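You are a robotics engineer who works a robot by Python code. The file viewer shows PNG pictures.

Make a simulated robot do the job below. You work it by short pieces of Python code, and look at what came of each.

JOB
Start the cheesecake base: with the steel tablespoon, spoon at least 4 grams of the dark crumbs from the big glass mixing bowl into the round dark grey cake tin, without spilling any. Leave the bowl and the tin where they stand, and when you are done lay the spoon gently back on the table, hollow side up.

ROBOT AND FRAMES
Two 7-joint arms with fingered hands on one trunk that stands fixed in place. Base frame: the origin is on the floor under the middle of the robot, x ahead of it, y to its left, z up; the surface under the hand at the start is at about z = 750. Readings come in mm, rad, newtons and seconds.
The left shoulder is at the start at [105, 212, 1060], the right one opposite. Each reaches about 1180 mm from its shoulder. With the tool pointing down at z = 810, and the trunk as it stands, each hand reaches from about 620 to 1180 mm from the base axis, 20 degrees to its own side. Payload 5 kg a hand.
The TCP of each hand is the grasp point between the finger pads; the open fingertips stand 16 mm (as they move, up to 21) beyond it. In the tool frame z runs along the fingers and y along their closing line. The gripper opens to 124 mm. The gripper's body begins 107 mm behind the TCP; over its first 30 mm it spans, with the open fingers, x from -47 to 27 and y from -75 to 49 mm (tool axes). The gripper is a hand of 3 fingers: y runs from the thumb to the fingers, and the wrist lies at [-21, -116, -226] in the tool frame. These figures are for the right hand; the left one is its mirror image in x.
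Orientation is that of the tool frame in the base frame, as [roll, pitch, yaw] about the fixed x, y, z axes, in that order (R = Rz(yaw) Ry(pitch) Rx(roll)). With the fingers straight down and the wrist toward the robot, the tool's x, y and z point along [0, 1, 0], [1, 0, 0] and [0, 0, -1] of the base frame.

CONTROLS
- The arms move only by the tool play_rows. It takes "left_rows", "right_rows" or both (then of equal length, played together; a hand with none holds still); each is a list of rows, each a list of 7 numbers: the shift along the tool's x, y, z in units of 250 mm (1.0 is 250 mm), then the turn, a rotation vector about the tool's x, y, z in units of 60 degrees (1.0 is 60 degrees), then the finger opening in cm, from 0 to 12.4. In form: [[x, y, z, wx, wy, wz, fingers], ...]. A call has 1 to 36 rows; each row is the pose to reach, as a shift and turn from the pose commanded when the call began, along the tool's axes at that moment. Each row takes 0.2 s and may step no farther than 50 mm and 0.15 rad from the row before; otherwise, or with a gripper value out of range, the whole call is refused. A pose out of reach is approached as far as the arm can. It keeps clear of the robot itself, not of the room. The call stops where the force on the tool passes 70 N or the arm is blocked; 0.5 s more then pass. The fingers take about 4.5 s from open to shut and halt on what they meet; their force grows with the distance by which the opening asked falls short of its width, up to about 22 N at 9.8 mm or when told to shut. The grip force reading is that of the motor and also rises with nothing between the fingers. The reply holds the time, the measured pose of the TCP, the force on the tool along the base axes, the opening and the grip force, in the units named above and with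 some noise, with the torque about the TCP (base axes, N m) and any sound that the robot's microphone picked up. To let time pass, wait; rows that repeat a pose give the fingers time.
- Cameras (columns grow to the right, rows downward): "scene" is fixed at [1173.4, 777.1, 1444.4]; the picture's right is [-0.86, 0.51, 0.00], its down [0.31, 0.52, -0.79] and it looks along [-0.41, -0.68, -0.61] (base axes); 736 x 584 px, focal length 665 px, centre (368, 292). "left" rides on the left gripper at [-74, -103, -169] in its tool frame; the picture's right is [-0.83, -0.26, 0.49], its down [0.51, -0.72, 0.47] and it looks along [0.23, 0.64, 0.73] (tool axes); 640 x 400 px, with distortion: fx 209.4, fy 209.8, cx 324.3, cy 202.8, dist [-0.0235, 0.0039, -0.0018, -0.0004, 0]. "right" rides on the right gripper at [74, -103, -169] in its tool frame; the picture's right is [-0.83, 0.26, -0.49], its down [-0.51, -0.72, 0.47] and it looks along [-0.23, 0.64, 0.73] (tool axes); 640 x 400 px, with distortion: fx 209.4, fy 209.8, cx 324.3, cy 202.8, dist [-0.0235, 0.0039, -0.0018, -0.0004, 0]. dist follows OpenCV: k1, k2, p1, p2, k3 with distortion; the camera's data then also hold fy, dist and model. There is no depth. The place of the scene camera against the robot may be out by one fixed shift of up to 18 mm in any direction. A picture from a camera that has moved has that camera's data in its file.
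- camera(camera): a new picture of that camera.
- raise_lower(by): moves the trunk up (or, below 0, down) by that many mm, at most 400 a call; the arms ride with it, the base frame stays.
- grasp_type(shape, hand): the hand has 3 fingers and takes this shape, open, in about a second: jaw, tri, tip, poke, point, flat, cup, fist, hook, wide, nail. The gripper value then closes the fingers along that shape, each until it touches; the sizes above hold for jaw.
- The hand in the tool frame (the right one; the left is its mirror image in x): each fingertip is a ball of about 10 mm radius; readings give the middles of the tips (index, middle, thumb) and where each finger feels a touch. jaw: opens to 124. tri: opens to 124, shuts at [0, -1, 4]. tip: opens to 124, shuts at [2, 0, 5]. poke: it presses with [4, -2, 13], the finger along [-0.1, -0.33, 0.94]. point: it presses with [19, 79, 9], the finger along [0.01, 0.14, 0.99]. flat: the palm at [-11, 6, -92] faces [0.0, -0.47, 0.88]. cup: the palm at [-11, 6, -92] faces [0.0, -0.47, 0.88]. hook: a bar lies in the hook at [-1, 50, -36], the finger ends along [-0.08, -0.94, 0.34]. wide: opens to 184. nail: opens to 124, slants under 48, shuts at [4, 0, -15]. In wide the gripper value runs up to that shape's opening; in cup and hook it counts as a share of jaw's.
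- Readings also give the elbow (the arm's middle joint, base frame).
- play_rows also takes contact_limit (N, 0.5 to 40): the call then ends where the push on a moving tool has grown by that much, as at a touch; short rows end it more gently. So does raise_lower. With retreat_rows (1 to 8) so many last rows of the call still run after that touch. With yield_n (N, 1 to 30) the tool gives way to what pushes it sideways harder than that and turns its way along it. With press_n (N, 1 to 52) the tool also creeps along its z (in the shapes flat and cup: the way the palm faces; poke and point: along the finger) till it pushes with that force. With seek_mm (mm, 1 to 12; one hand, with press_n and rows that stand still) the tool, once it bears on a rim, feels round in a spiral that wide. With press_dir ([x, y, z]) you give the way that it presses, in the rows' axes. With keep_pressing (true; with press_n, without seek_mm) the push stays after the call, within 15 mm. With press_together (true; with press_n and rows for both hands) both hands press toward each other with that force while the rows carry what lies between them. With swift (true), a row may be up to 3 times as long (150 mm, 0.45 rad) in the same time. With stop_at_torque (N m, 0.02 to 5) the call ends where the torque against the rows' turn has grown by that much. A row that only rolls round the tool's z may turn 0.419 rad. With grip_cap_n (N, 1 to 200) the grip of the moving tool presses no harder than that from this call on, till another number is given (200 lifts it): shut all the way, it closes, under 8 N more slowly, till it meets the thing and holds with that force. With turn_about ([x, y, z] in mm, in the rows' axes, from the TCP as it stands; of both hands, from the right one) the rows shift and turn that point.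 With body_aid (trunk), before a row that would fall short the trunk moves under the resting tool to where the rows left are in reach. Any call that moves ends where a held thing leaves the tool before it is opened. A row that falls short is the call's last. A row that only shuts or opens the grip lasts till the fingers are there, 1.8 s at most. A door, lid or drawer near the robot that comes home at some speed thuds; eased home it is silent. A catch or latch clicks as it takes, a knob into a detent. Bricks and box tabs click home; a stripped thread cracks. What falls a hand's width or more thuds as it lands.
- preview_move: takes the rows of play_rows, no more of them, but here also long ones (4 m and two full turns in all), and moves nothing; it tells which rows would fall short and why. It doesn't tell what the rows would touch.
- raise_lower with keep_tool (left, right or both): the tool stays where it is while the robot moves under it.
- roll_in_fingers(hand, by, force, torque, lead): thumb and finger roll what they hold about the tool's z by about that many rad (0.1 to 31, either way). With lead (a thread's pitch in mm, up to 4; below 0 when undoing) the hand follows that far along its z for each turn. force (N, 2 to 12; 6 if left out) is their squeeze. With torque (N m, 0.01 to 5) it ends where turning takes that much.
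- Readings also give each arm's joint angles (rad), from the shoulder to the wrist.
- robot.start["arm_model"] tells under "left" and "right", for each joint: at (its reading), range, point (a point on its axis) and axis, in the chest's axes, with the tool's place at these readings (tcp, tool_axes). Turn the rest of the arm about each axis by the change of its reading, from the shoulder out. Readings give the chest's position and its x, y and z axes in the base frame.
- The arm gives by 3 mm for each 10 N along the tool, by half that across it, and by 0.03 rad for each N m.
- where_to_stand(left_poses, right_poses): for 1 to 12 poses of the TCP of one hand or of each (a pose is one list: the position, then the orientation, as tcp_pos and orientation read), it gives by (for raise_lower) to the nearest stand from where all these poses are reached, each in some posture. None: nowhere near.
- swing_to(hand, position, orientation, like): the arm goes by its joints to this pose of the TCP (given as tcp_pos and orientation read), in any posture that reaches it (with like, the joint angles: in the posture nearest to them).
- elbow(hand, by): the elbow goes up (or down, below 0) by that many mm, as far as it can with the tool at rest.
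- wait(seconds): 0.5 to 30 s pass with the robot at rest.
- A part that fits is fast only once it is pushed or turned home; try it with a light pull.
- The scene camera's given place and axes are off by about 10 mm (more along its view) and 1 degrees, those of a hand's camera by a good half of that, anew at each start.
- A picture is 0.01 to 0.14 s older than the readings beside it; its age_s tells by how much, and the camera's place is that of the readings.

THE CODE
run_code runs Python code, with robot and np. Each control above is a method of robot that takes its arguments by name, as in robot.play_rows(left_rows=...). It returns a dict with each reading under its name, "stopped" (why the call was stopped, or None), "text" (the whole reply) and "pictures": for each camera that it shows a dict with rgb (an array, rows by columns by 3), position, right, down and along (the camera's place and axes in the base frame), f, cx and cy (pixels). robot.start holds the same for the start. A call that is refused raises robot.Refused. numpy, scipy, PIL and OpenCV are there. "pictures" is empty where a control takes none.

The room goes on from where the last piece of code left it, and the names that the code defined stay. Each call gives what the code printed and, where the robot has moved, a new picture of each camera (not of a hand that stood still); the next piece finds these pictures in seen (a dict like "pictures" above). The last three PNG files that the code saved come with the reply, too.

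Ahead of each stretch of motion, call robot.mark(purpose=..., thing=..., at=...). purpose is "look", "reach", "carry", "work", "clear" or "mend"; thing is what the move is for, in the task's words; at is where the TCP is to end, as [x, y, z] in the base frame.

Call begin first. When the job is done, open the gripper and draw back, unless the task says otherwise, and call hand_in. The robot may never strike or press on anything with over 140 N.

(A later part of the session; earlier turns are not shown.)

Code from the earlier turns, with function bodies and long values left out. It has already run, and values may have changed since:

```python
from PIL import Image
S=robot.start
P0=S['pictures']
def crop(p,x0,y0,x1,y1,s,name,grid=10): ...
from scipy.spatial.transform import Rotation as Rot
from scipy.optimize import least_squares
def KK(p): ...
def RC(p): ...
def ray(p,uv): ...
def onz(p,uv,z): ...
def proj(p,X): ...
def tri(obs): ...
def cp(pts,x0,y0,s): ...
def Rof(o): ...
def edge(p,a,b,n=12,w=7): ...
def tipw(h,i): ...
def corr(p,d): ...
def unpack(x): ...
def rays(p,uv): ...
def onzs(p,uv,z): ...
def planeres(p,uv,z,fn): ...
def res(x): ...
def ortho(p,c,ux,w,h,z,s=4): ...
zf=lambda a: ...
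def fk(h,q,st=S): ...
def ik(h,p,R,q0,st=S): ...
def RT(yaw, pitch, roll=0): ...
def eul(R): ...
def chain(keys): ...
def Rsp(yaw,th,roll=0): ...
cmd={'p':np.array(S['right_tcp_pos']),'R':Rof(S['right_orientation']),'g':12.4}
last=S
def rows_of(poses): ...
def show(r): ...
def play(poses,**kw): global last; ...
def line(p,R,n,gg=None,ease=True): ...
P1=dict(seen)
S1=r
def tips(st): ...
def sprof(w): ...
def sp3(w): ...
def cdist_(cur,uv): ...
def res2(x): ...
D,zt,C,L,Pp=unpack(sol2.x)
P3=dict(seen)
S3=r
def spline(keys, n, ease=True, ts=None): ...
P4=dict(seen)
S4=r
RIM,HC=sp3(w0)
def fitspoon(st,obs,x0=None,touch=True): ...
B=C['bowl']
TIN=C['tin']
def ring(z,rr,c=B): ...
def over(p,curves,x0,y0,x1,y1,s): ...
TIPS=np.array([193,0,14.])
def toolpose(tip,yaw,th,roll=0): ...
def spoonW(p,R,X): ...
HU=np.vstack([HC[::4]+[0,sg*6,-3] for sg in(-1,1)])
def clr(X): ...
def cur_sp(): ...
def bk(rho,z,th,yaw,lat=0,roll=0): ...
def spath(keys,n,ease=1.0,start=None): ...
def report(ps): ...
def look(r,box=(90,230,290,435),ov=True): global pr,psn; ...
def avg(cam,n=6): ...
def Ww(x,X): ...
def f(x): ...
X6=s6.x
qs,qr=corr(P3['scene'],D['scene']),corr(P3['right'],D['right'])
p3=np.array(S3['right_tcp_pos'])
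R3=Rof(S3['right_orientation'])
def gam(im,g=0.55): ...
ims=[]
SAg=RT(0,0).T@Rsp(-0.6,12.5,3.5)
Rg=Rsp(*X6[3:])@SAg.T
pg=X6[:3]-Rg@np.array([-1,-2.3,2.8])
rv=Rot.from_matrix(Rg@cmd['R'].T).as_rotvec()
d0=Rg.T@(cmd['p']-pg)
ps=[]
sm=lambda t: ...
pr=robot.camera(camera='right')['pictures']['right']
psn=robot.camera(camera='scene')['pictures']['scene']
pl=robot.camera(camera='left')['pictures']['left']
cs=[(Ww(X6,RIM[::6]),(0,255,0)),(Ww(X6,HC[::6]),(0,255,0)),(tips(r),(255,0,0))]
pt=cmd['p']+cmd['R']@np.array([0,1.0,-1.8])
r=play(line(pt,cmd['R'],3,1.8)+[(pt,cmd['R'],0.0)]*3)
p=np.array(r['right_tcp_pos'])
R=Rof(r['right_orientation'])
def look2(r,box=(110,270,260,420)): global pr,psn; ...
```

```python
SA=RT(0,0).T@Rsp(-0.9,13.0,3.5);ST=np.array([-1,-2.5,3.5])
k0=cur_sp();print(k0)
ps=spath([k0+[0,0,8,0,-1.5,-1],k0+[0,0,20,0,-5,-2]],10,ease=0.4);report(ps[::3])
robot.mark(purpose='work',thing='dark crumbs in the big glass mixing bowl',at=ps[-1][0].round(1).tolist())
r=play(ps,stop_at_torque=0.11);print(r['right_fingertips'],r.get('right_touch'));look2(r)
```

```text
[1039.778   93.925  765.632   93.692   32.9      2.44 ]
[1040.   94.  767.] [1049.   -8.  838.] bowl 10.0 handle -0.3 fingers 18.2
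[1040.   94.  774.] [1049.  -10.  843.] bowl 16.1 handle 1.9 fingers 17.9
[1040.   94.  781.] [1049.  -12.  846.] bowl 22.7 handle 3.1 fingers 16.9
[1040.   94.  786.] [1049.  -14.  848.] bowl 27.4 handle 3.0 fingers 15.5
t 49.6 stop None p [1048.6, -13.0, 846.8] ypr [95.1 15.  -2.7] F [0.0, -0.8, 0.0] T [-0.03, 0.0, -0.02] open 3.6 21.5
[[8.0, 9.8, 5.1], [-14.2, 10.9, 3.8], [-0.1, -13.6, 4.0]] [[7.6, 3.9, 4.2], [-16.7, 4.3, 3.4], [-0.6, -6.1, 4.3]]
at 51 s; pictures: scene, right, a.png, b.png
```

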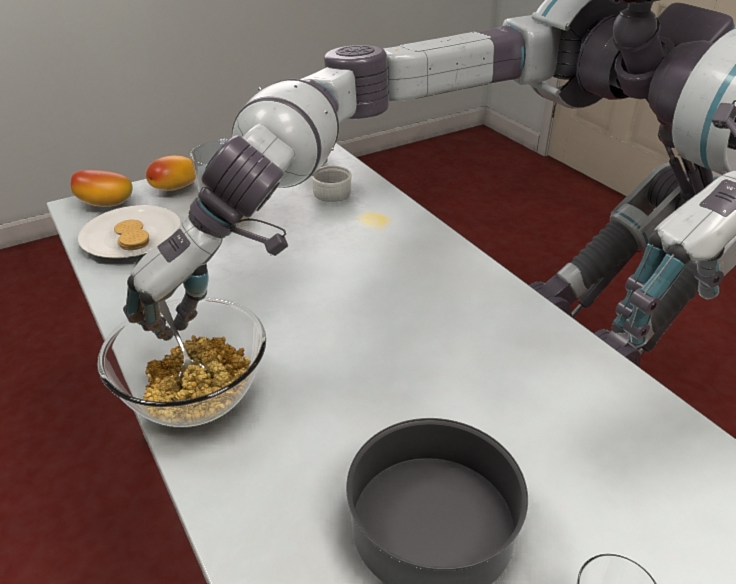

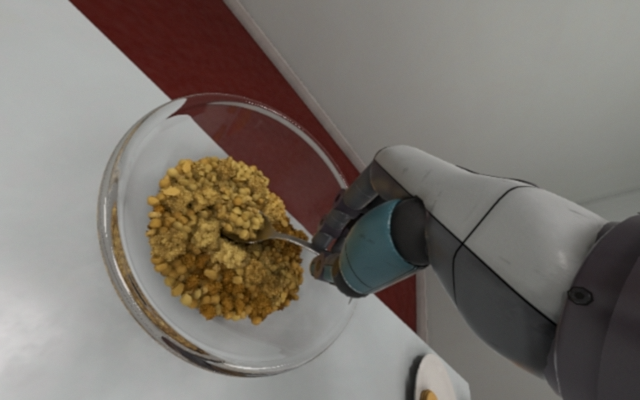

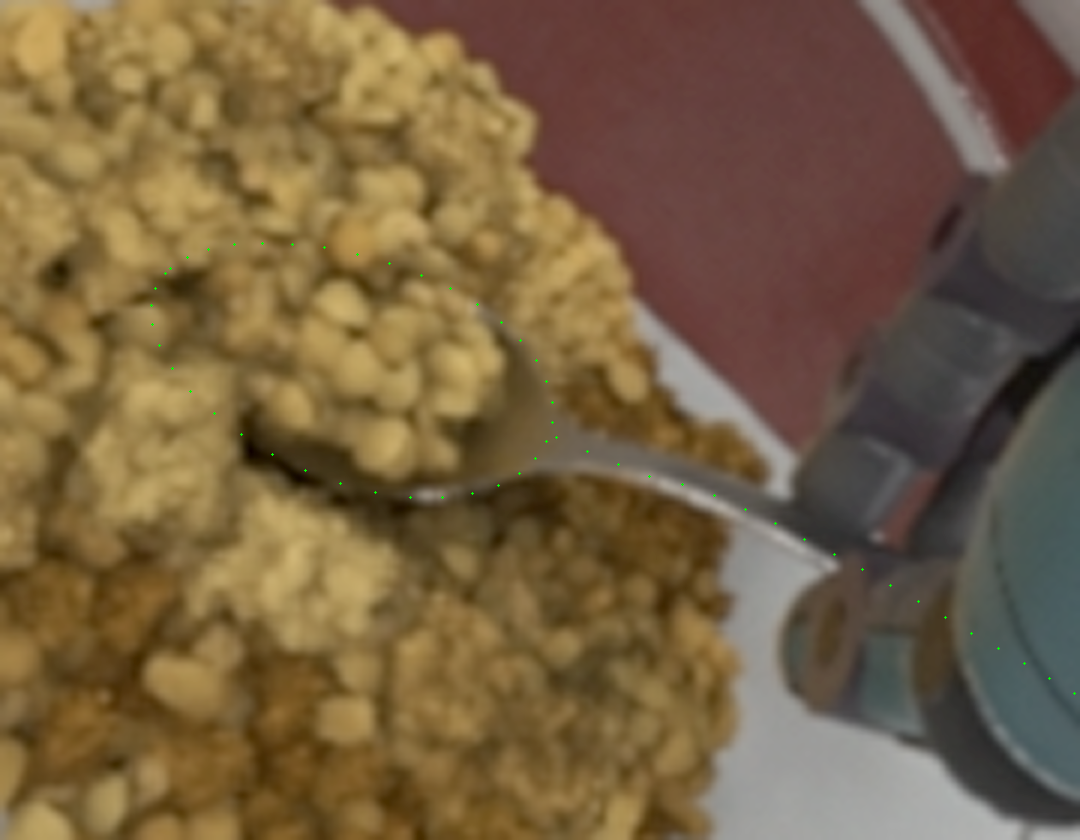

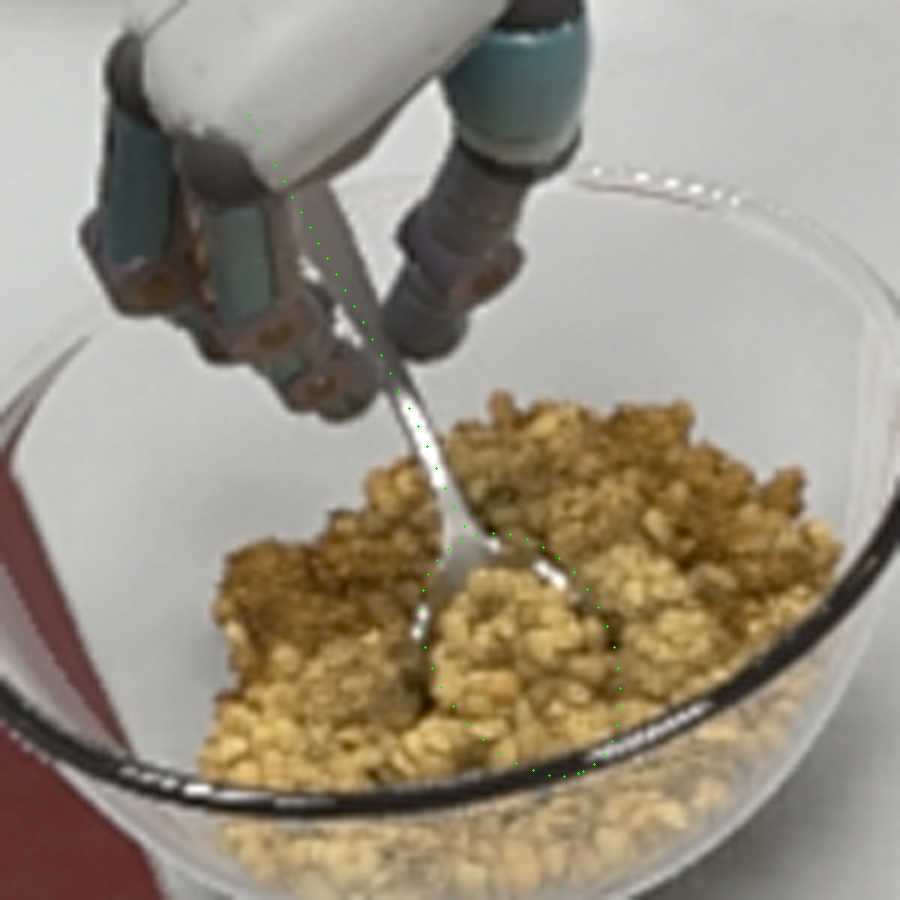

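```python
ps=spath([bk(54,802,23,94,3),bk(58,826,15,94,3),bk(56,855,6,95,3),bk(52,882,0,96,3)],16,ease=0.6);report(ps[::3])
r=play(ps,stop_at_torque=0.12);print(r['right_fingertips'],r.get('right_touch'));look2(r,(100,240,260,400))
```

```text
[1040.   95.  789.] [1049.  -13.  850.] bowl 28.9 handle 3.8 fingers 16.2
[1040.  101.  803.] [1050.  -12.  856.] bowl 33.5 handle 6.2 fingers 18.1
[1040.  104.  824.] [1050.  -14.  862.] bowl 39.5 handle 6.3 fingers 18.2
[1039.  103.  847.] [1052.  -19.  870.] bowl 47.9 handle 7.3 fingers 17.8
[1039.  101.  868.] [1053.  -23.  879.] bowl 56.2 handle 12.7 fingers 20.8
[1039.   98.  882.] [1054.  -26.  887.] bowl 63.8 handle 18.4 fingers 24.7
resync [ -1.715   5.317 -14.489]
t 58.7 stop stopped in row 12 (right hand): the held thing left the tool; the commanded pose is now the measured one p [1052.1, -20.4, 872.3] ypr [96.5 -7.3 -3.8] F [0.0, 0.0, 0.2] T [-0.03, 0.01, 0.05] open 0.1 2.8
[[7.8, 8.3, 5.1], [-14.8, 6.0, 2.9], [0.2, -5.8, 1.3]] None
at 60 s; pictures: scene, right, a.png, b.png
```

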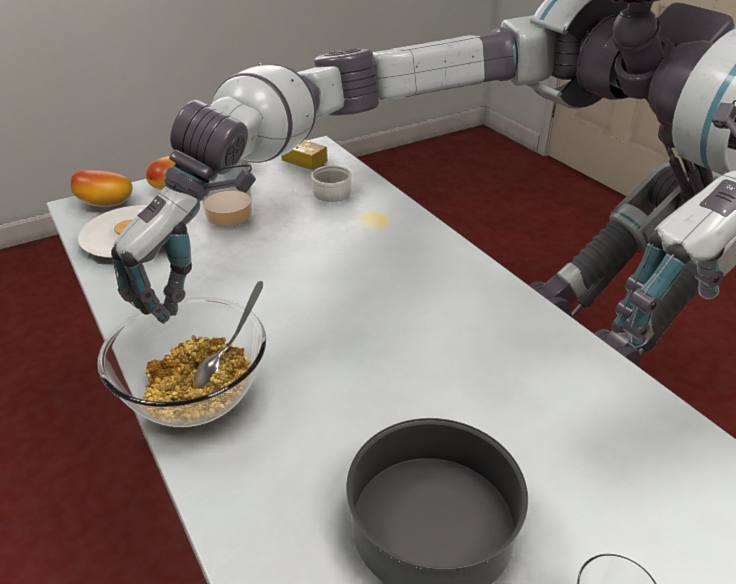

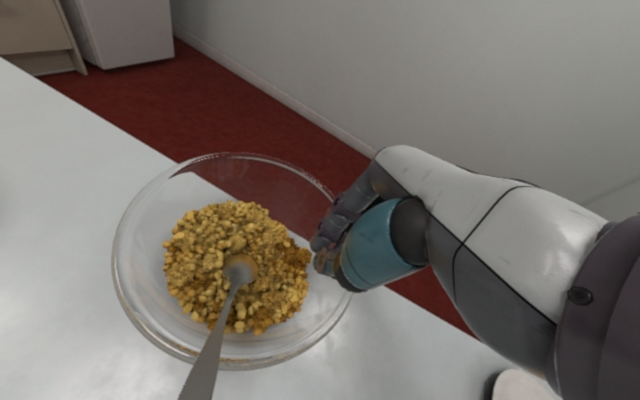

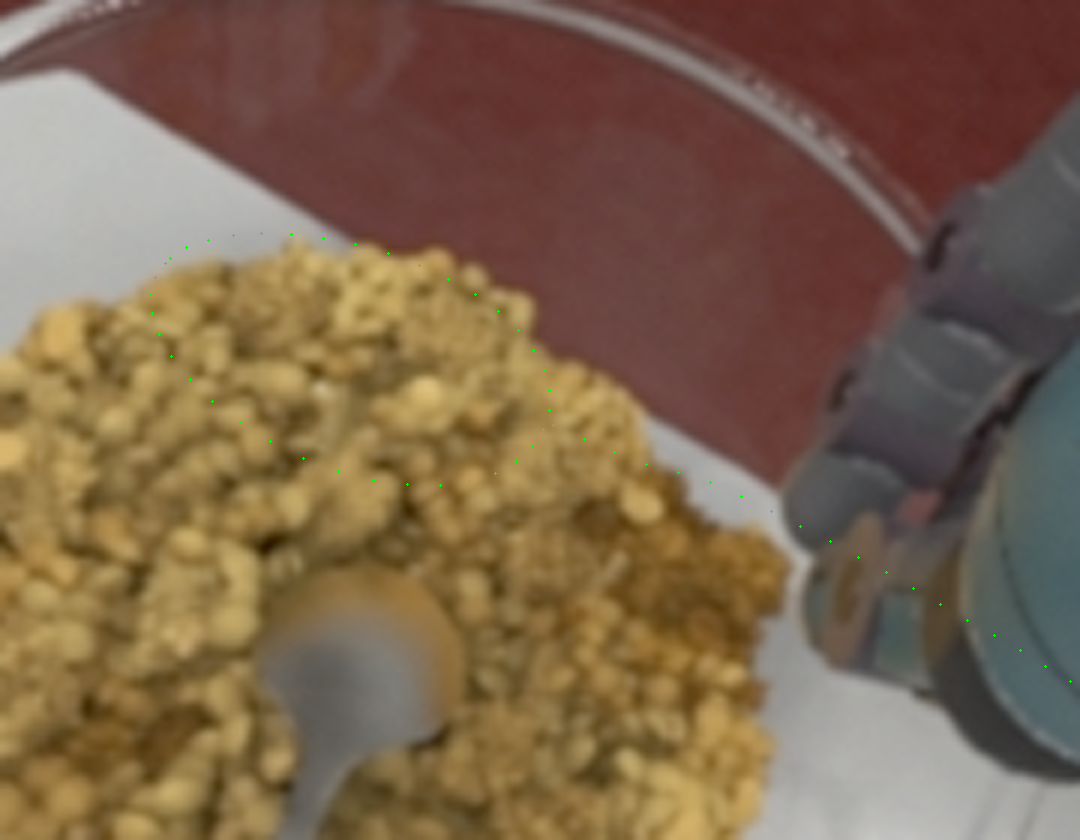

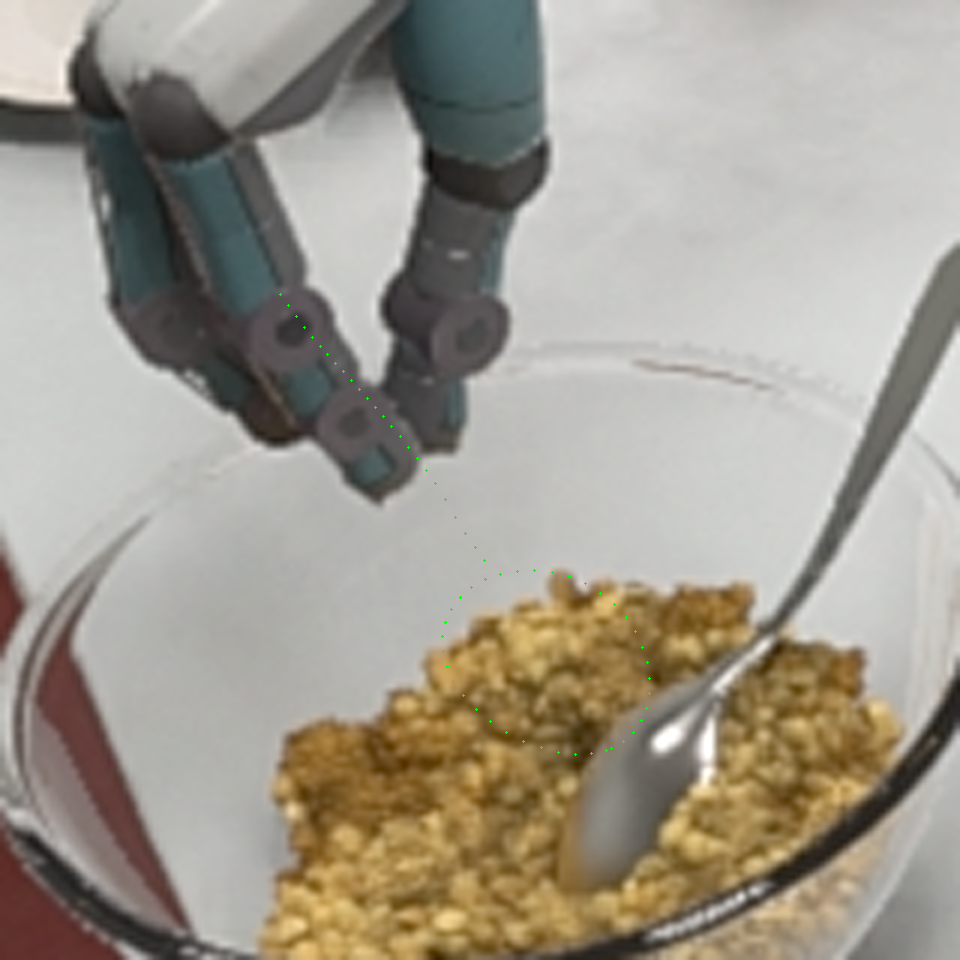

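```python
print(r['text'][r['text'].find('right_tcp'):]);S7=r
A7={k:avg(k,3) for k in('scene','right','left')}
crop(A7['right'],140,220,330,400,6,'a.png');crop(A7['scene'],170,270,290,400,8,'b.png');crop(A7['left'],370,0,520,100,8,'c.png')
```

```text
right_tcp_pos: [1052.1, -20.4, 872.3]
right_orientation: [3.075, -0.127, 1.685]
right_contact_force: [0.0, 0.0, 0.2]
right_torque: [-0.03, 0.01, 0.05]
right_opening: 0.1
right_grasp_force: 2.8
right_shape: jaw
right_fingertips: [[7.8, 8.3, 5.1], [-14.8, 6.0, 2.9], [0.2, -5.8, 1.3]]
right_joint angles: [2.131, 0.332, -1.311, 1.047, -2.082, 1.068, -2.463]
right_elbow: [567.1, -336.0, 1026.9]
right joints allow a turn about the tool's z of: [1.396, -0.349]
trunk travel left (down, up): [-248.0, 316.0]
chest position: [89.7, 0.5, 1071.5]
chest axes: [[0.7934, -0.0001, -0.6087], [0.0, 1.0, -0.0001], [0.6087, 0.0001, 0.7934]]
stopped in row 12 (right hand): the held thing left the tool; the commanded pose is now the measured one
at 61 s; pictures: a.png, b.png, c.png
```

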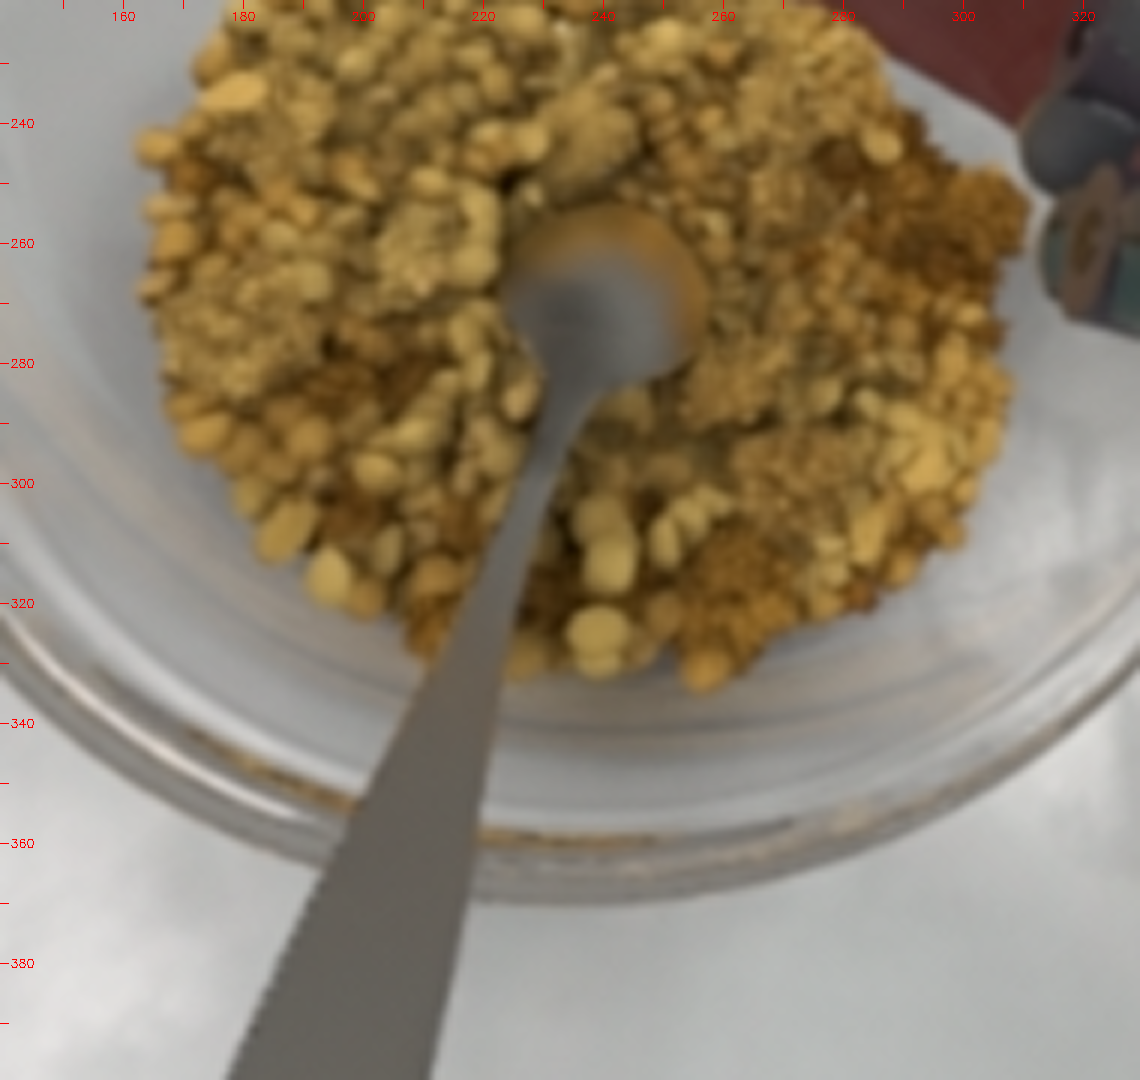

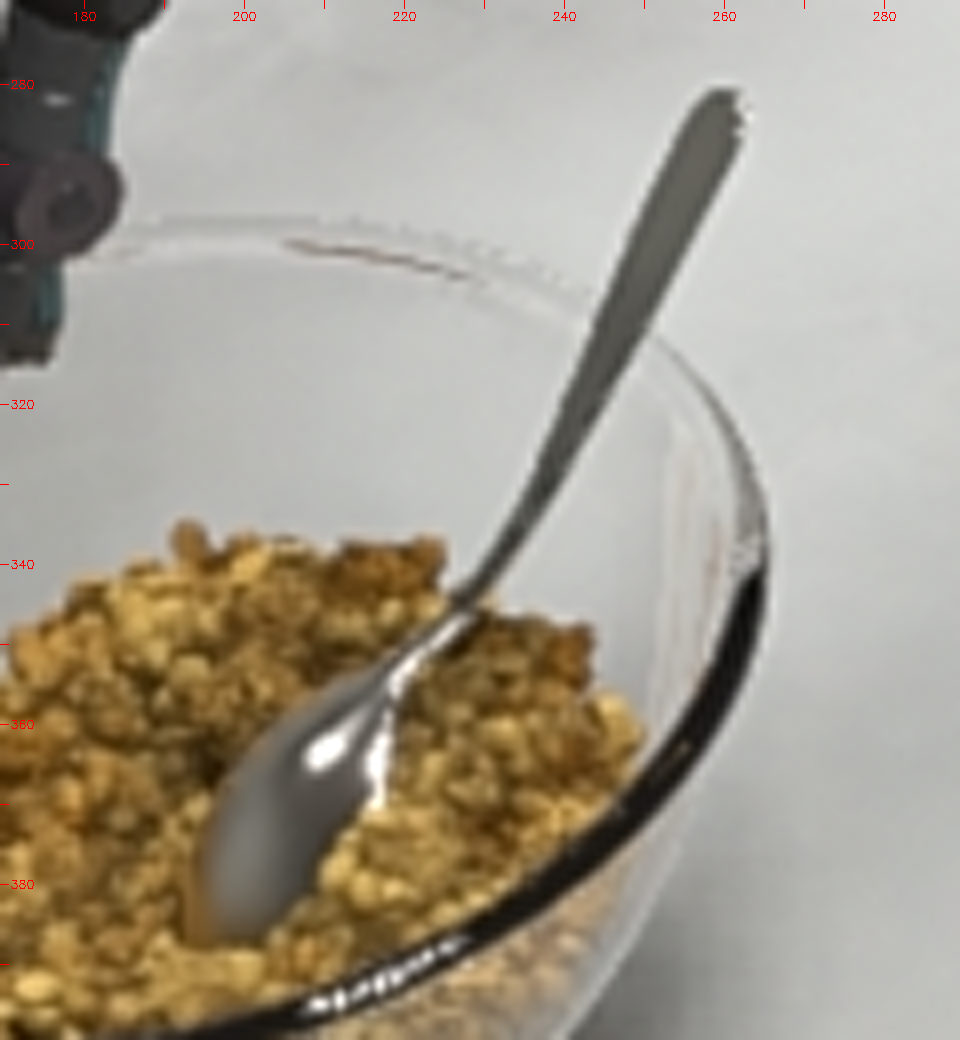

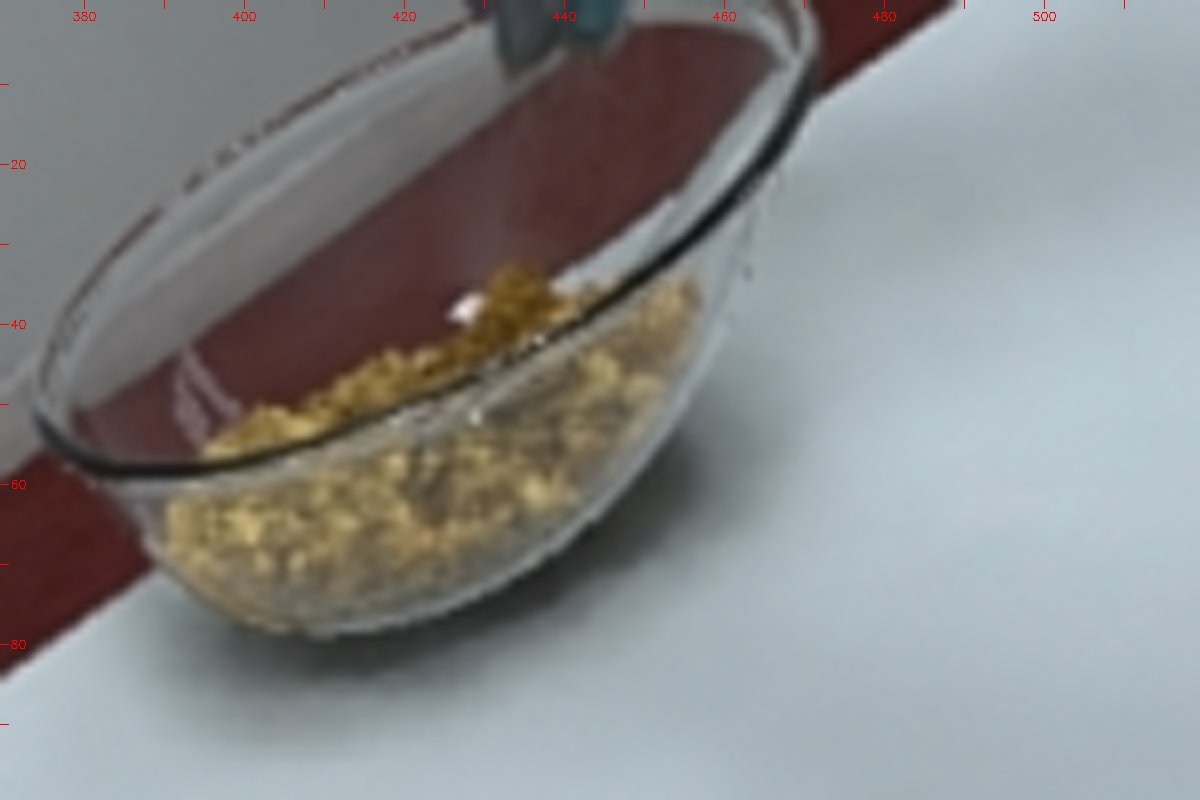

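```python
crop(A7['scene'],0,100,560,584,2,'d.png',0);crop(A7['left'],200,0,640,260,3,'e.png',0);Image.fromarray(gam(over(A7['right'],[],0,0,640,400,2),.7)).save('f.png')
```

```text
at 61 s; pictures: d.png, e.png, f.png
```

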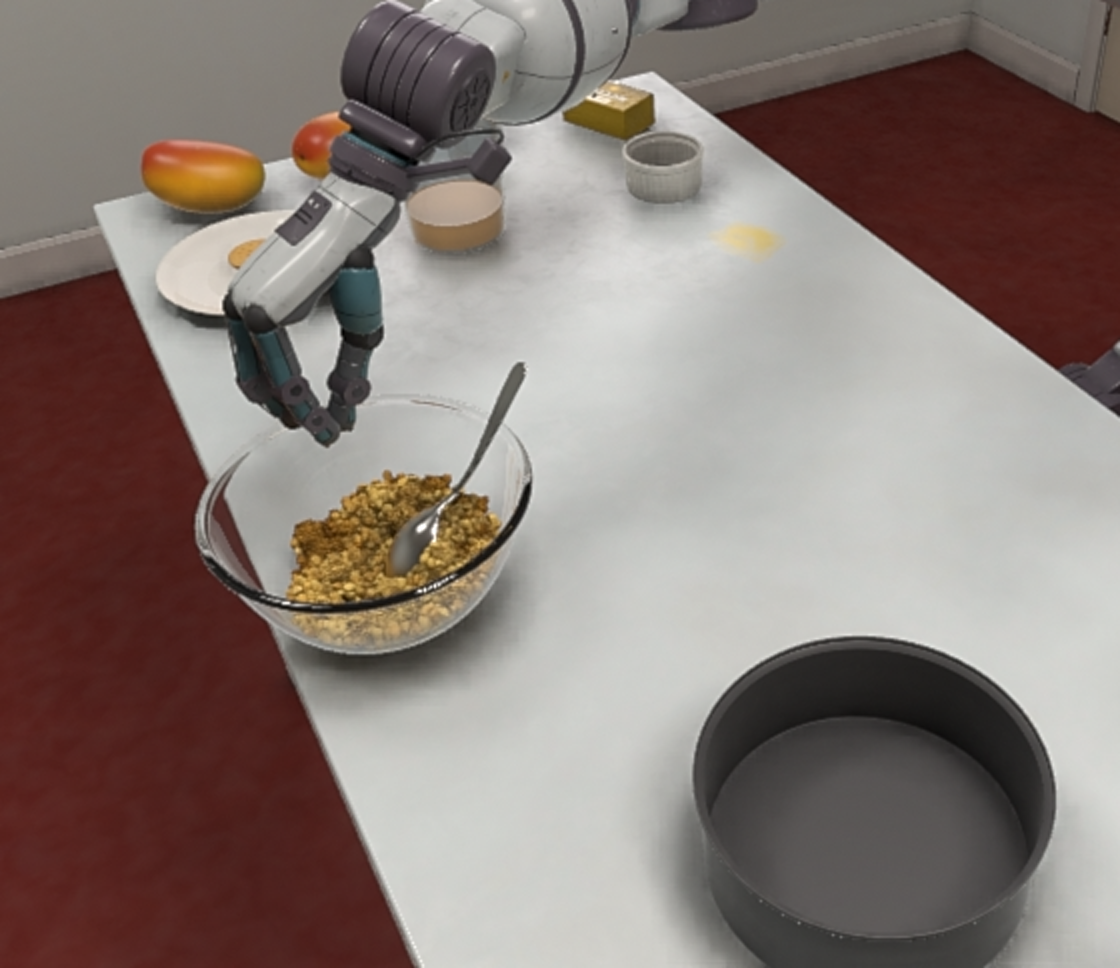

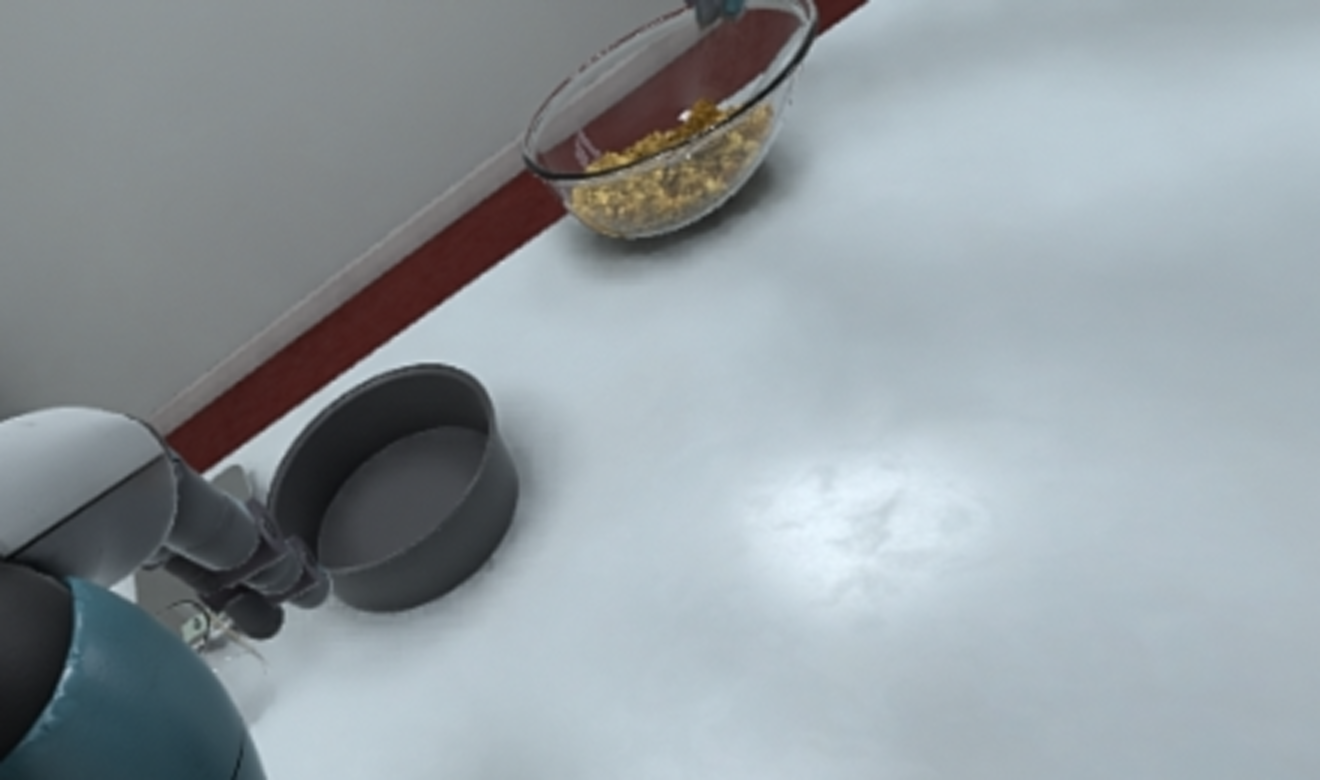

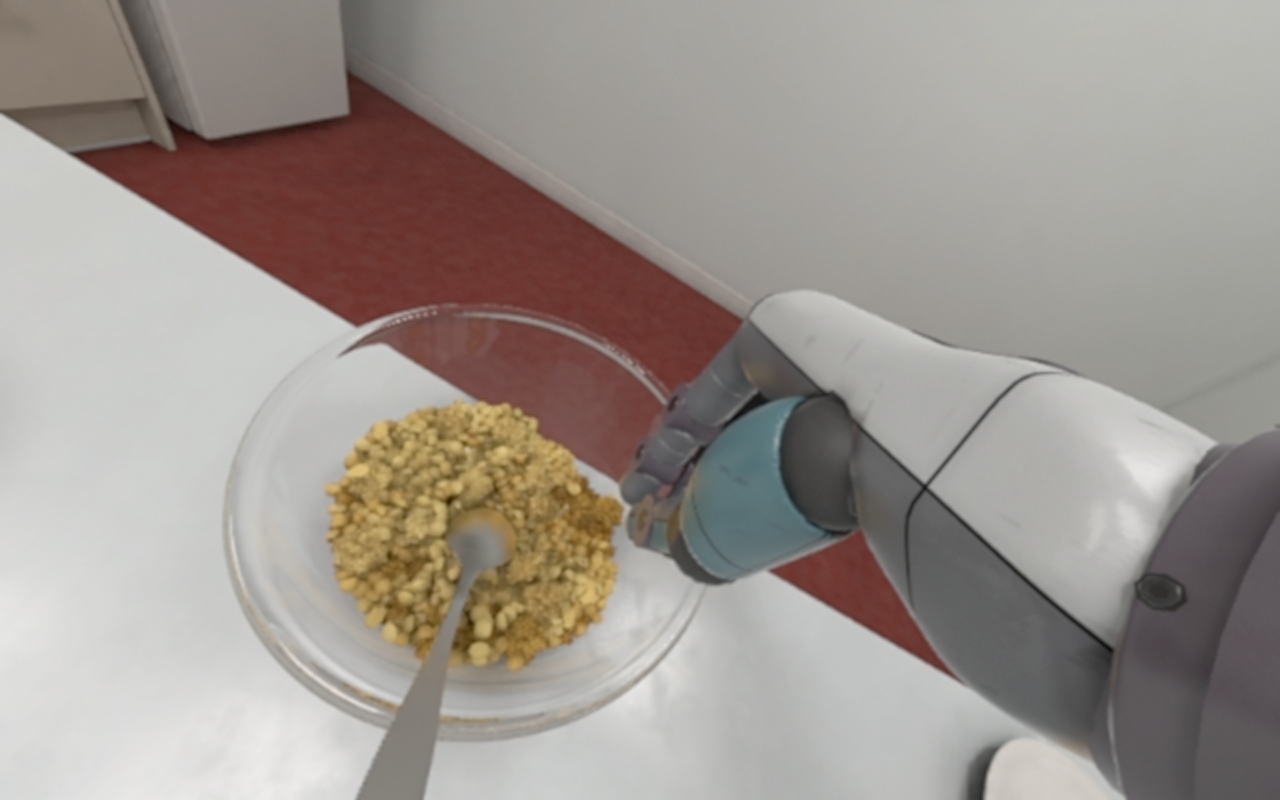

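```python
Q7={k:corr(A7[k],D[k]) for k in A7}
hl=cp([(226,1078),(300,920),(357,805),(420,685),(470,590),(512,490)],140,220,6);hr=cp([(429,1078),(465,920),(487,805),(505,685),(525,590),(557,490)],140,220,6)
obs7={'right':(cp([(505,300),(535,365),(660,378),(700,335),(706,290)],140,220,6),np.vstack([(hl+hr)/2,cp([(560,420)],140,220,6)])),
'scene':(cp([(385,800),(335,850),(310,905),(395,720)],170,270,8),cp([(700,150),(660,235),(620,330),(575,425),(530,510),(480,580),(440,625),(405,665)],170,270,8))}
def f(x):
    r=[]
    for k,(ro,ho) in obs7.items():
        r+=list(0.5*cdist_(proj(Q7[k],Ww(x,RIM)),ro))+list(cdist_(proj(Q7[k],Ww(x,HC-[0,0,2])),ho))
    r+=list(proj(Q7['scene'],Ww(x,[0,0,1]))[0]-cp([(730,90)],170,270,8)[0])
    return np.array(r)
s7=least_squares(f,[950,30,850,15,35,180],loss='soft_l1');X7=s7.x;print(X7,s7.fun)
print('tip',Ww(X7,TIPS),'end',Ww(X7,[0,0,2]),clr(Ww(X7,HU+[0,0,3])))
hh=lambda s_:np.interp(s_,HC[:,0],HC[:,2])
for s_ in (0,10,20,30,40,50,60,70,80): 
    q=Ww(X7,[s_,0,hh(s_)])[0];print(s_,q,np.hypot(*(q[:2]-B[:2])))
# handle edges in the spoon frame
Rs=Rsp(*X7[3:])
for E in(hl,hr):
    o=[]
    for uv in E:
        a,d=ray(Q7['right'],uv);a=Rs.T@(a-X7[:3])+[68,0,15];d=Rs.T@d;tt=np.linspace(40,400,3000);X=a+tt[:,None]*d;i=np.argmin(np.abs(X[:,2]-hh(X[:,0])+2));o.append(X[i,:2].round(1).tolist())
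    print(o)
cs=[(Ww(X7,RIM[::6]),(0,255,0)),(Ww(X7,HC[::6]),(0,255,0))]
Image.fromarray(over(Q7['right'],cs,140,220,330,400,5)).save('a.png')
Image.fromarray(over(Q7['scene'],cs,170,270,290,400,7)).save('b.png')
Image.fromarray(over(Q7['left'],cs,400,0,520,100,8)).save('c.png')
```

```text
[954.439  27.027 835.408  15.477  35.649 189.254] [ 0.731  0.6    1.403  0.485 -0.263 -0.44   0.005  0.245  0.348  0.573  0.109 -0.237 -0.512  0.981  0.333 -0.435  0.181 -0.17  -0.613 -0.598 -0.646 -0.028
 -0.643 -0.136  0.87   1.592]
tip [[1052.929   54.132  763.358]] end [[908.951  12.262 885.466]] -0.6063942148397333
0 [909.052  12.261 885.602] 142.13960775038882
10 [916.431  14.431 879.166] 134.45552158728512
20 [923.36   16.602 872.126] 127.20842367890506
30 [929.81   18.774 864.443] 120.42880962147828
40 [936.15   20.946 856.612] 113.76005857839242
50 [942.654  23.118 849.003] 106.9340456232275
60 [949.096  25.289 841.308] 100.17442109770973
70 [955.63   27.461 833.738] 93.32961467326626
80 [962.499  29.632 826.618] 86.1627717295353
[[16.1, -8.5], [32.2, -7.7], [47.5, -6.6], [67.9, -4.8], [87.0, -3.2], [106.2, -3.1]]
[[19.8, 8.6], [37.0, 8.2], [52.5, 7.4], [72.4, 5.6], [90.4, 4.2], [108.6, 3.4]]
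at 61 s; pictures: a.png, b.png, c.png
```

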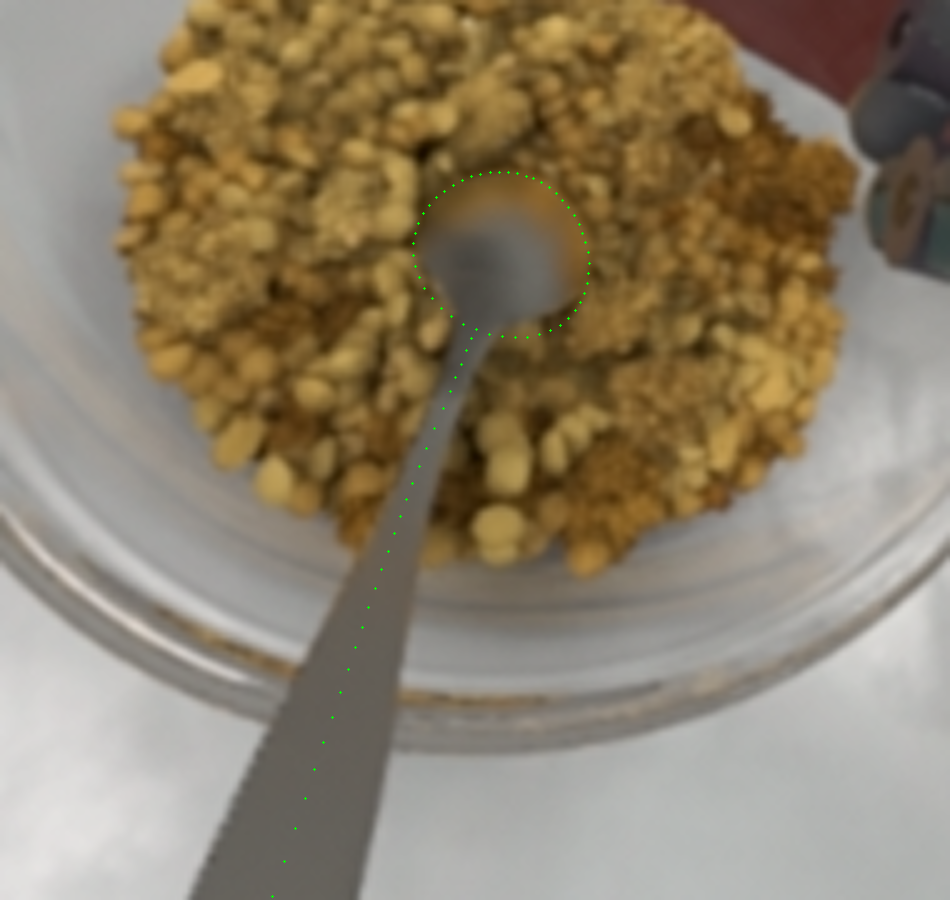

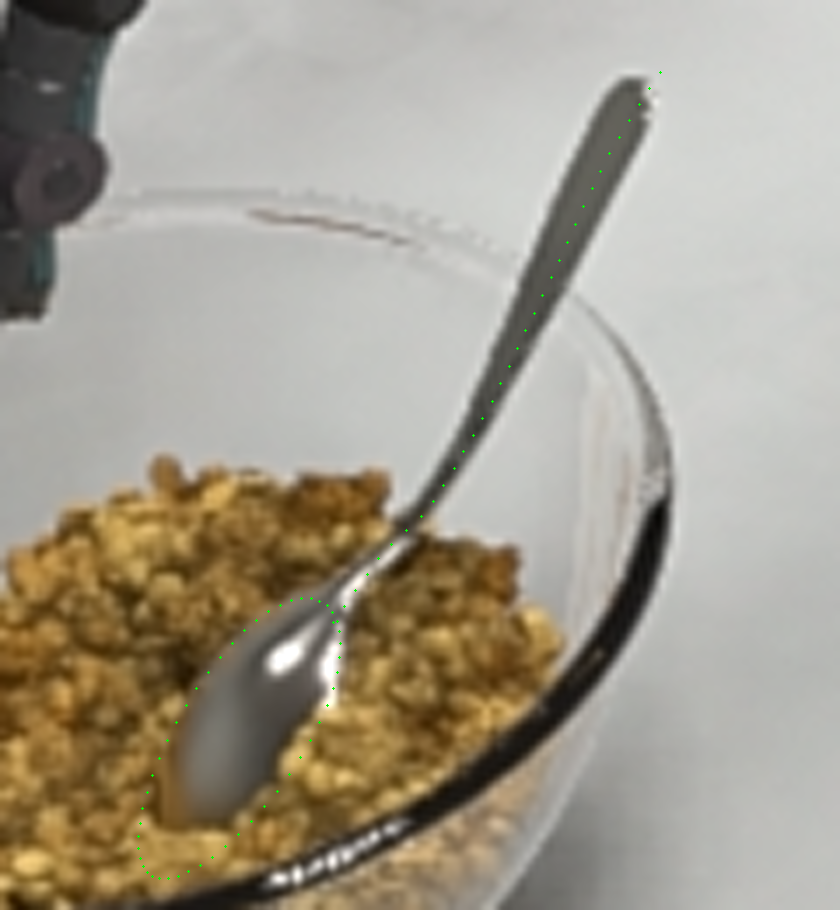

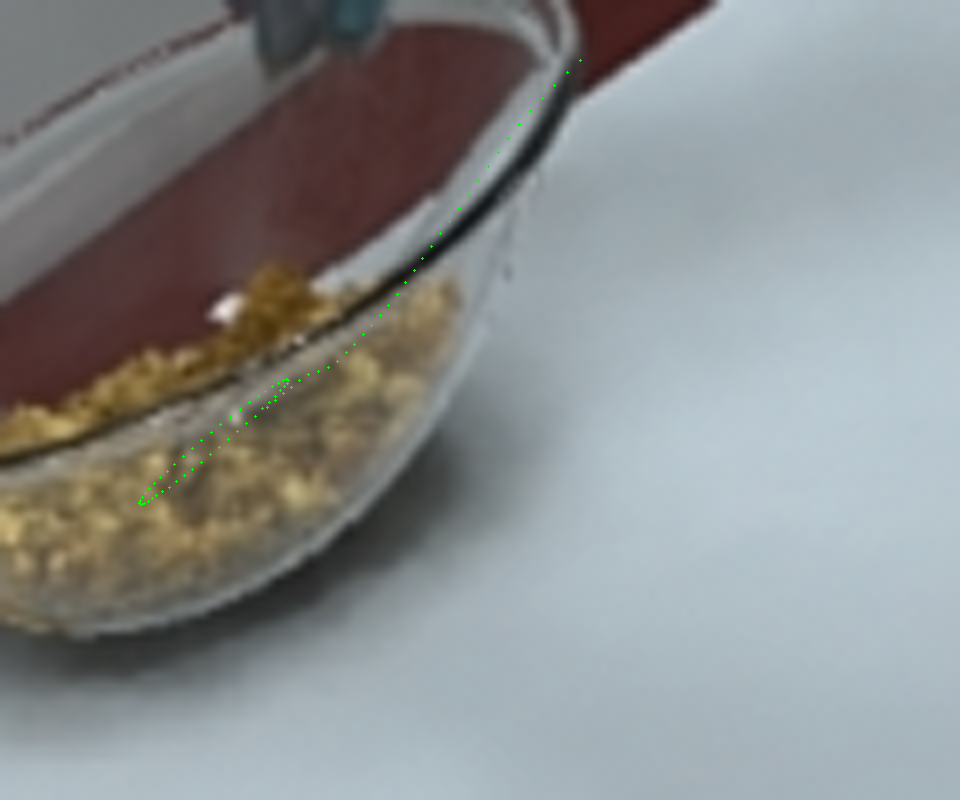

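```python
qs=Q7['scene'];GL=onz(qs,(228.5,211),749);print('glass',GL,[ (z,onz(qs,(221,151),z).round()) for z in (880,900,920)],onz(qs,(191,153),900),'plate',onz(qs,(130,232),765))
print('slope',np.degrees(np.arctan2(hh(35)-hh(11),24)))
def grip(phi,sl=11,mis=0):
    # tool axes in the spoon frame
    a=np.array([np.cos(np.radians(sl)),0,np.sin(np.radians(sl))]);n=np.array([-a[2],0,a[0]])
    y=-n;x=-a;z=np.cross(x,y);c,s=np.cos(np.radians(phi)),np.sin(np.radians(phi))
    z2=c*z+s*a;M=np.c_[np.cross(y,z2),y,z2]
    return Rot.from_rotvec(a*np.radians(mis)).as_matrix()@M
SG=20;GS=np.array([SG,0,hh(SG)-1]);GT=np.array([0,-0.5,2.5])
for mis in(-20,0,20):
    R=Rsp(*X7[3:])@grip(15,11,mis);p=Ww(X7,GS)[0]-R@GT;print(mis,p,R[:,2],'wrist',p+R@[-21,-116,-226],'cam',p+R@[74,-103,-169])
def tp2(k,M):
    Rs=Rsp(*k[3:]);R=Rs@M;return k[:3]+Rs@(GS-TIPS)-R@GT,R
def chain2(poses,q=None,p0=None,R0=None):
    q=np.array(last['right_joint angles']);p0=cmd['p'];R0=cmd['R']
    for p,R in poses:
        rv=Rot.from_matrix(R@R0.T).as_rotvec()
        for s in np.linspace(0.125,1,8): q,er=ik('right',p0+(p-p0)*s,Rot.from_rotvec(rv*s).as_matrix()@R0,q)
        j=fk('right',q)[2];print(p.round(),'turn',round(np.degrees(np.linalg.norm(rv))),q.round(2),round(er,1),'elbow',j[3].round(),'wrist',j[5].round());p0,R0=p,R
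M=grip(15)
for mis in(20,-20):
    R=Rsp(*X7[3:])@grip(15,11,mis)
    if R[2,2]<-0.2: Rg=R;MIS=mis
pg=Ww(X7,GS)[0]-Rg@GT
chain2([(pg-50*Rg[:,2],Rg),(pg,Rg),(pg+[40,10,110],Rg),tp2(bk(-45,820,58,95),M),tp2(bk(0,765,40,95),M),tp2(bk(30,880,0,95),M),tp2(np.r_[TIN[:2],860,120,0,0],M),tp2(np.r_[TIN[:2],785,120,65,0],M),tp2(np.r_[TIN[:2],785,120,35,70],M),tp2(np.r_[692,49,765,111,5,45],M)])
```

```text
glass [ 799.61  -450.142  749.   ] [(880, array([ 792., -467.,  880.])), (900, array([ 806., -424.,  900.])), (920, array([ 819., -381.,  920.]))] [ 859.825 -445.738  900.   ] plate [1009.021 -444.325  765.   ]
slope 11.744053514439106
-20 [924.85   14.466 873.999] [-0.231  0.928 -0.292] wrist [ 919.184 -238.944  847.087] cam [ 843.983 -178.557  903.134]
0 [924.319  14.125 873.42 ] [ 0.002  0.998 -0.061] wrist [ 852.675 -217.062  793.464] cam [ 798.031 -155.207  868.504]
20 [923.694  14.066 872.838] [0.255 0.954 0.154] wrist [ 791.696 -167.995  752.824] cam [ 758.118 -114.113  844.542]
[936. -32. 889.] turn 81 [ 1.39  0.3  -0.27  1.48 -1.57  0.98 -3.  ] 138.9 elbow [ 438. -346.  742.] wrist [ 822. -258.  945.]
[925.  14. 874.] turn 0 [ 1.39  0.32 -0.39  1.51 -1.57  0.86 -3.  ] 133.8 elbow [ 436. -350.  742.] wrist [ 812. -212.  931.]
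[965.  24. 984.] turn 0 [ 1.55  0.23 -0.31  1.38 -1.57  0.97 -3.  ] 115.6 elbow [ 490. -310.  792.] wrist [ 859. -211. 1017.]
[1057. -100.  961.] turn 134 [ 2.01  0.44 -1.22  1.44 -2.7   1.41  0.16] 0.0 elbow [ 544. -387.  977.] wrist [ 830.  -60. 1068.]
[1057.  -93.  868.] turn 18 [ 1.85  0.46 -1.13  1.43 -2.66  1.22  0.33] 0.0 elbow [ 522. -397.  912.] wrist [832. -90. 987.]
[1057.  -96.  868.] turn 40 [ 1.69  0.5  -0.87  1.44 -2.32  0.91  0.47] 0.0 elbow [ 488. -419.  859.] wrist [ 840. -175.  975.]
[953. 255. 848.] turn 25 [ 1.72  0.15 -1.03  1.38 -2.26  0.88  0.33] 0.0 elbow [ 532. -252.  846.] wrist [790.  92. 955.]
[909. 332. 937.] turn 65 [ 2.08 -0.06 -1.44  1.37 -2.73  1.42  0.2 ] 0.0 elbow [ 576. -147.  997.] wrist [ 679.  282. 1036.]
[930. 276. 883.] turn 75 [ 2.31 -0.4  -1.57  0.45 -1.71  1.83  0.39] 59.1 elbow [ 530.    9. 1094.] wrist [ 848.  316. 1120.]
[ 745. -116.  774.] turn 38 [ 1.96  0.85 -1.35  1.94 -1.64  1.38  0.66] 0.0 elbow [ 436. -549.  979.] wrist [ 682. -182. 1011.]
at 61 s; pictures: none, as the robot has not moved
```

```python
def chain3(poses,q):
    p0,R0,_=fk('right',q)
    for p,R in poses:
        rv=Rot.from_matrix(R@R0.T).as_rotvec()
        for s in np.linspace(0.125,1,8): q,er=ik('right',p0+(p-p0)*s,Rot.from_rotvec(rv*s).as_matrix()@R0,q)
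        j=fk('right',q)[2];print(p.round(),'turn',round(np.degrees(np.linalg.norm(rv))),q.round(2),round(er,1),'elbow',j[3].round(),'wrist',j[5].round());p0,R0=p,R
seq=[(pg-50*Rg[:,2],Rg),(pg,Rg),(pg+[40,10,110],Rg),tp2(bk(-45,820,58,95),M),tp2(bk(0,765,40,95),M),tp2(bk(30,880,0,95),M),tp2(np.r_[TIN[:2],860,120,0,0],M),tp2(np.r_[TIN[:2],785,120,65,0],M),tp2(np.r_[692,49,765,111,5,45],M)]
for seed in([1.7,.5,-1,1.2,-2,1,2.3],[1.7,.5,-1,1.2,1.1,-1,-0.8]):
    q,er=ik('right',*seq[0],np.array(seed));print(er);chain3(seq,q)
print(robot.where_to_stand(right_poses=[[*p,*eul(R)] for p,R in seq])['text'])
```

```text
0.04131921660420376
[936. -32. 889.] turn 0 [ 1.56  0.24 -0.31  0.94 -1.05  1.24  2.49] 0.0 elbow [ 494. -316.  798.] wrist [ 931. -285.  861.]
[925.  14. 874.] turn 0 [ 1.52  0.2  -0.34  1.   -1.08  1.18  2.5 ] 0.0 elbow [ 485. -297.  780.] wrist [ 919. -238.  847.]
[965.  24. 984.] turn 0 [ 1.71  0.18 -0.35  0.89 -1.09  1.17  2.59] 0.0 elbow [ 532. -284.  854.] wrist [ 959. -228.  957.]
[1057. -100.  961.] turn 134 [ 1.76  0.29 -0.77  1.44  0.14 -1.5   3.  ] 0.0 elbow [ 532. -323.  872.] wrist [ 830.  -60. 1068.]
[1057.  -93.  868.] turn 18 [ 1.52  0.16 -0.48  1.43  0.1  -1.36  3.  ] 0.0 elbow [ 488. -273.  777.] wrist [832. -90. 987.]
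[1057.  -96.  868.] turn 40 [ 1.42 -0.04 -0.03  1.44  0.36 -1.29  3.  ] 0.0 elbow [ 463. -191.  742.] wrist [ 840. -175.  975.]
[953. 255. 848.] turn 25 [ 1.38 -0.3  -0.28  1.38  0.42 -1.26  2.91] 0.0 elbow [431. -59. 743.] wrist [790.  92. 955.]
[909. 332. 937.] turn 65 [ 1.61 -0.28 -0.82  1.37 -0.2  -1.48  2.78] 0.0 elbow [487. -52. 818.] wrist [ 679.  282. 1036.]
[ 745. -116.  774.] turn 77 [ 1.07  0.09 -0.08  1.99  0.5  -2.01  3.  ] 98.6 elbow [ 328. -251.  637.] wrist [ 653. -207.  935.]
0.04307748352123988
[936. -32. 889.] turn 0 [ 1.56  0.23 -0.29  0.94  2.07 -1.25 -0.64] 0.0 elbow [ 493. -312.  797.] wrist [ 931. -285.  862.]
[925.  14. 874.] turn 0 [ 1.52  0.19 -0.31  1.    2.04 -1.19 -0.64] 0.0 elbow [ 485. -293.  779.] wrist [ 919. -238.  847.]
[965.  24. 984.] turn 0 [ 1.7   0.17 -0.33  0.89  2.03 -1.18 -0.55] 0.0 elbow [ 532. -281.  853.] wrist [ 959. -228.  957.]
[1057. -100.  961.] turn 134 [ 1.55 -0.4   0.17  1.44 -0.64 -1.3   2.24] 0.0 elbow [471. -30. 809.] wrist [ 830.  -60. 1068.]
[1057.  -93.  868.] turn 18 [ 1.45 -0.4   0.24  1.43 -0.43 -1.25  2.37] 0.0 elbow [447. -32. 775.] wrist [832. -90. 987.]
[1057.  -96.  868.] turn 40 [ 1.5  -0.4   0.45  1.44  0.03 -1.36  2.6 ] 0.0 elbow [461. -39. 789.] wrist [ 840. -175.  975.]
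[953. 255. 848.] turn 25 [ 1.35 -0.4  -0.16  1.38  0.32 -1.3   2.81] 0.0 elbow [414. -19. 747.] wrist [790.  92. 955.]
[909. 332. 937.] turn 65 [ 1.54 -0.35 -0.72  1.37 -0.31 -1.46  2.68] 0.0 elbow [462. -24. 801.] wrist [ 679.  282. 1036.]
[ 745. -116.  774.] turn 77 [ 1.05 -0.4   0.16  2.02 -0.2  -2.01  2.59] 108.3 elbow [308. -30. 665.] wrist [ 639. -152.  933.]
by: -200.0
at 61 s; pictures: scene
```

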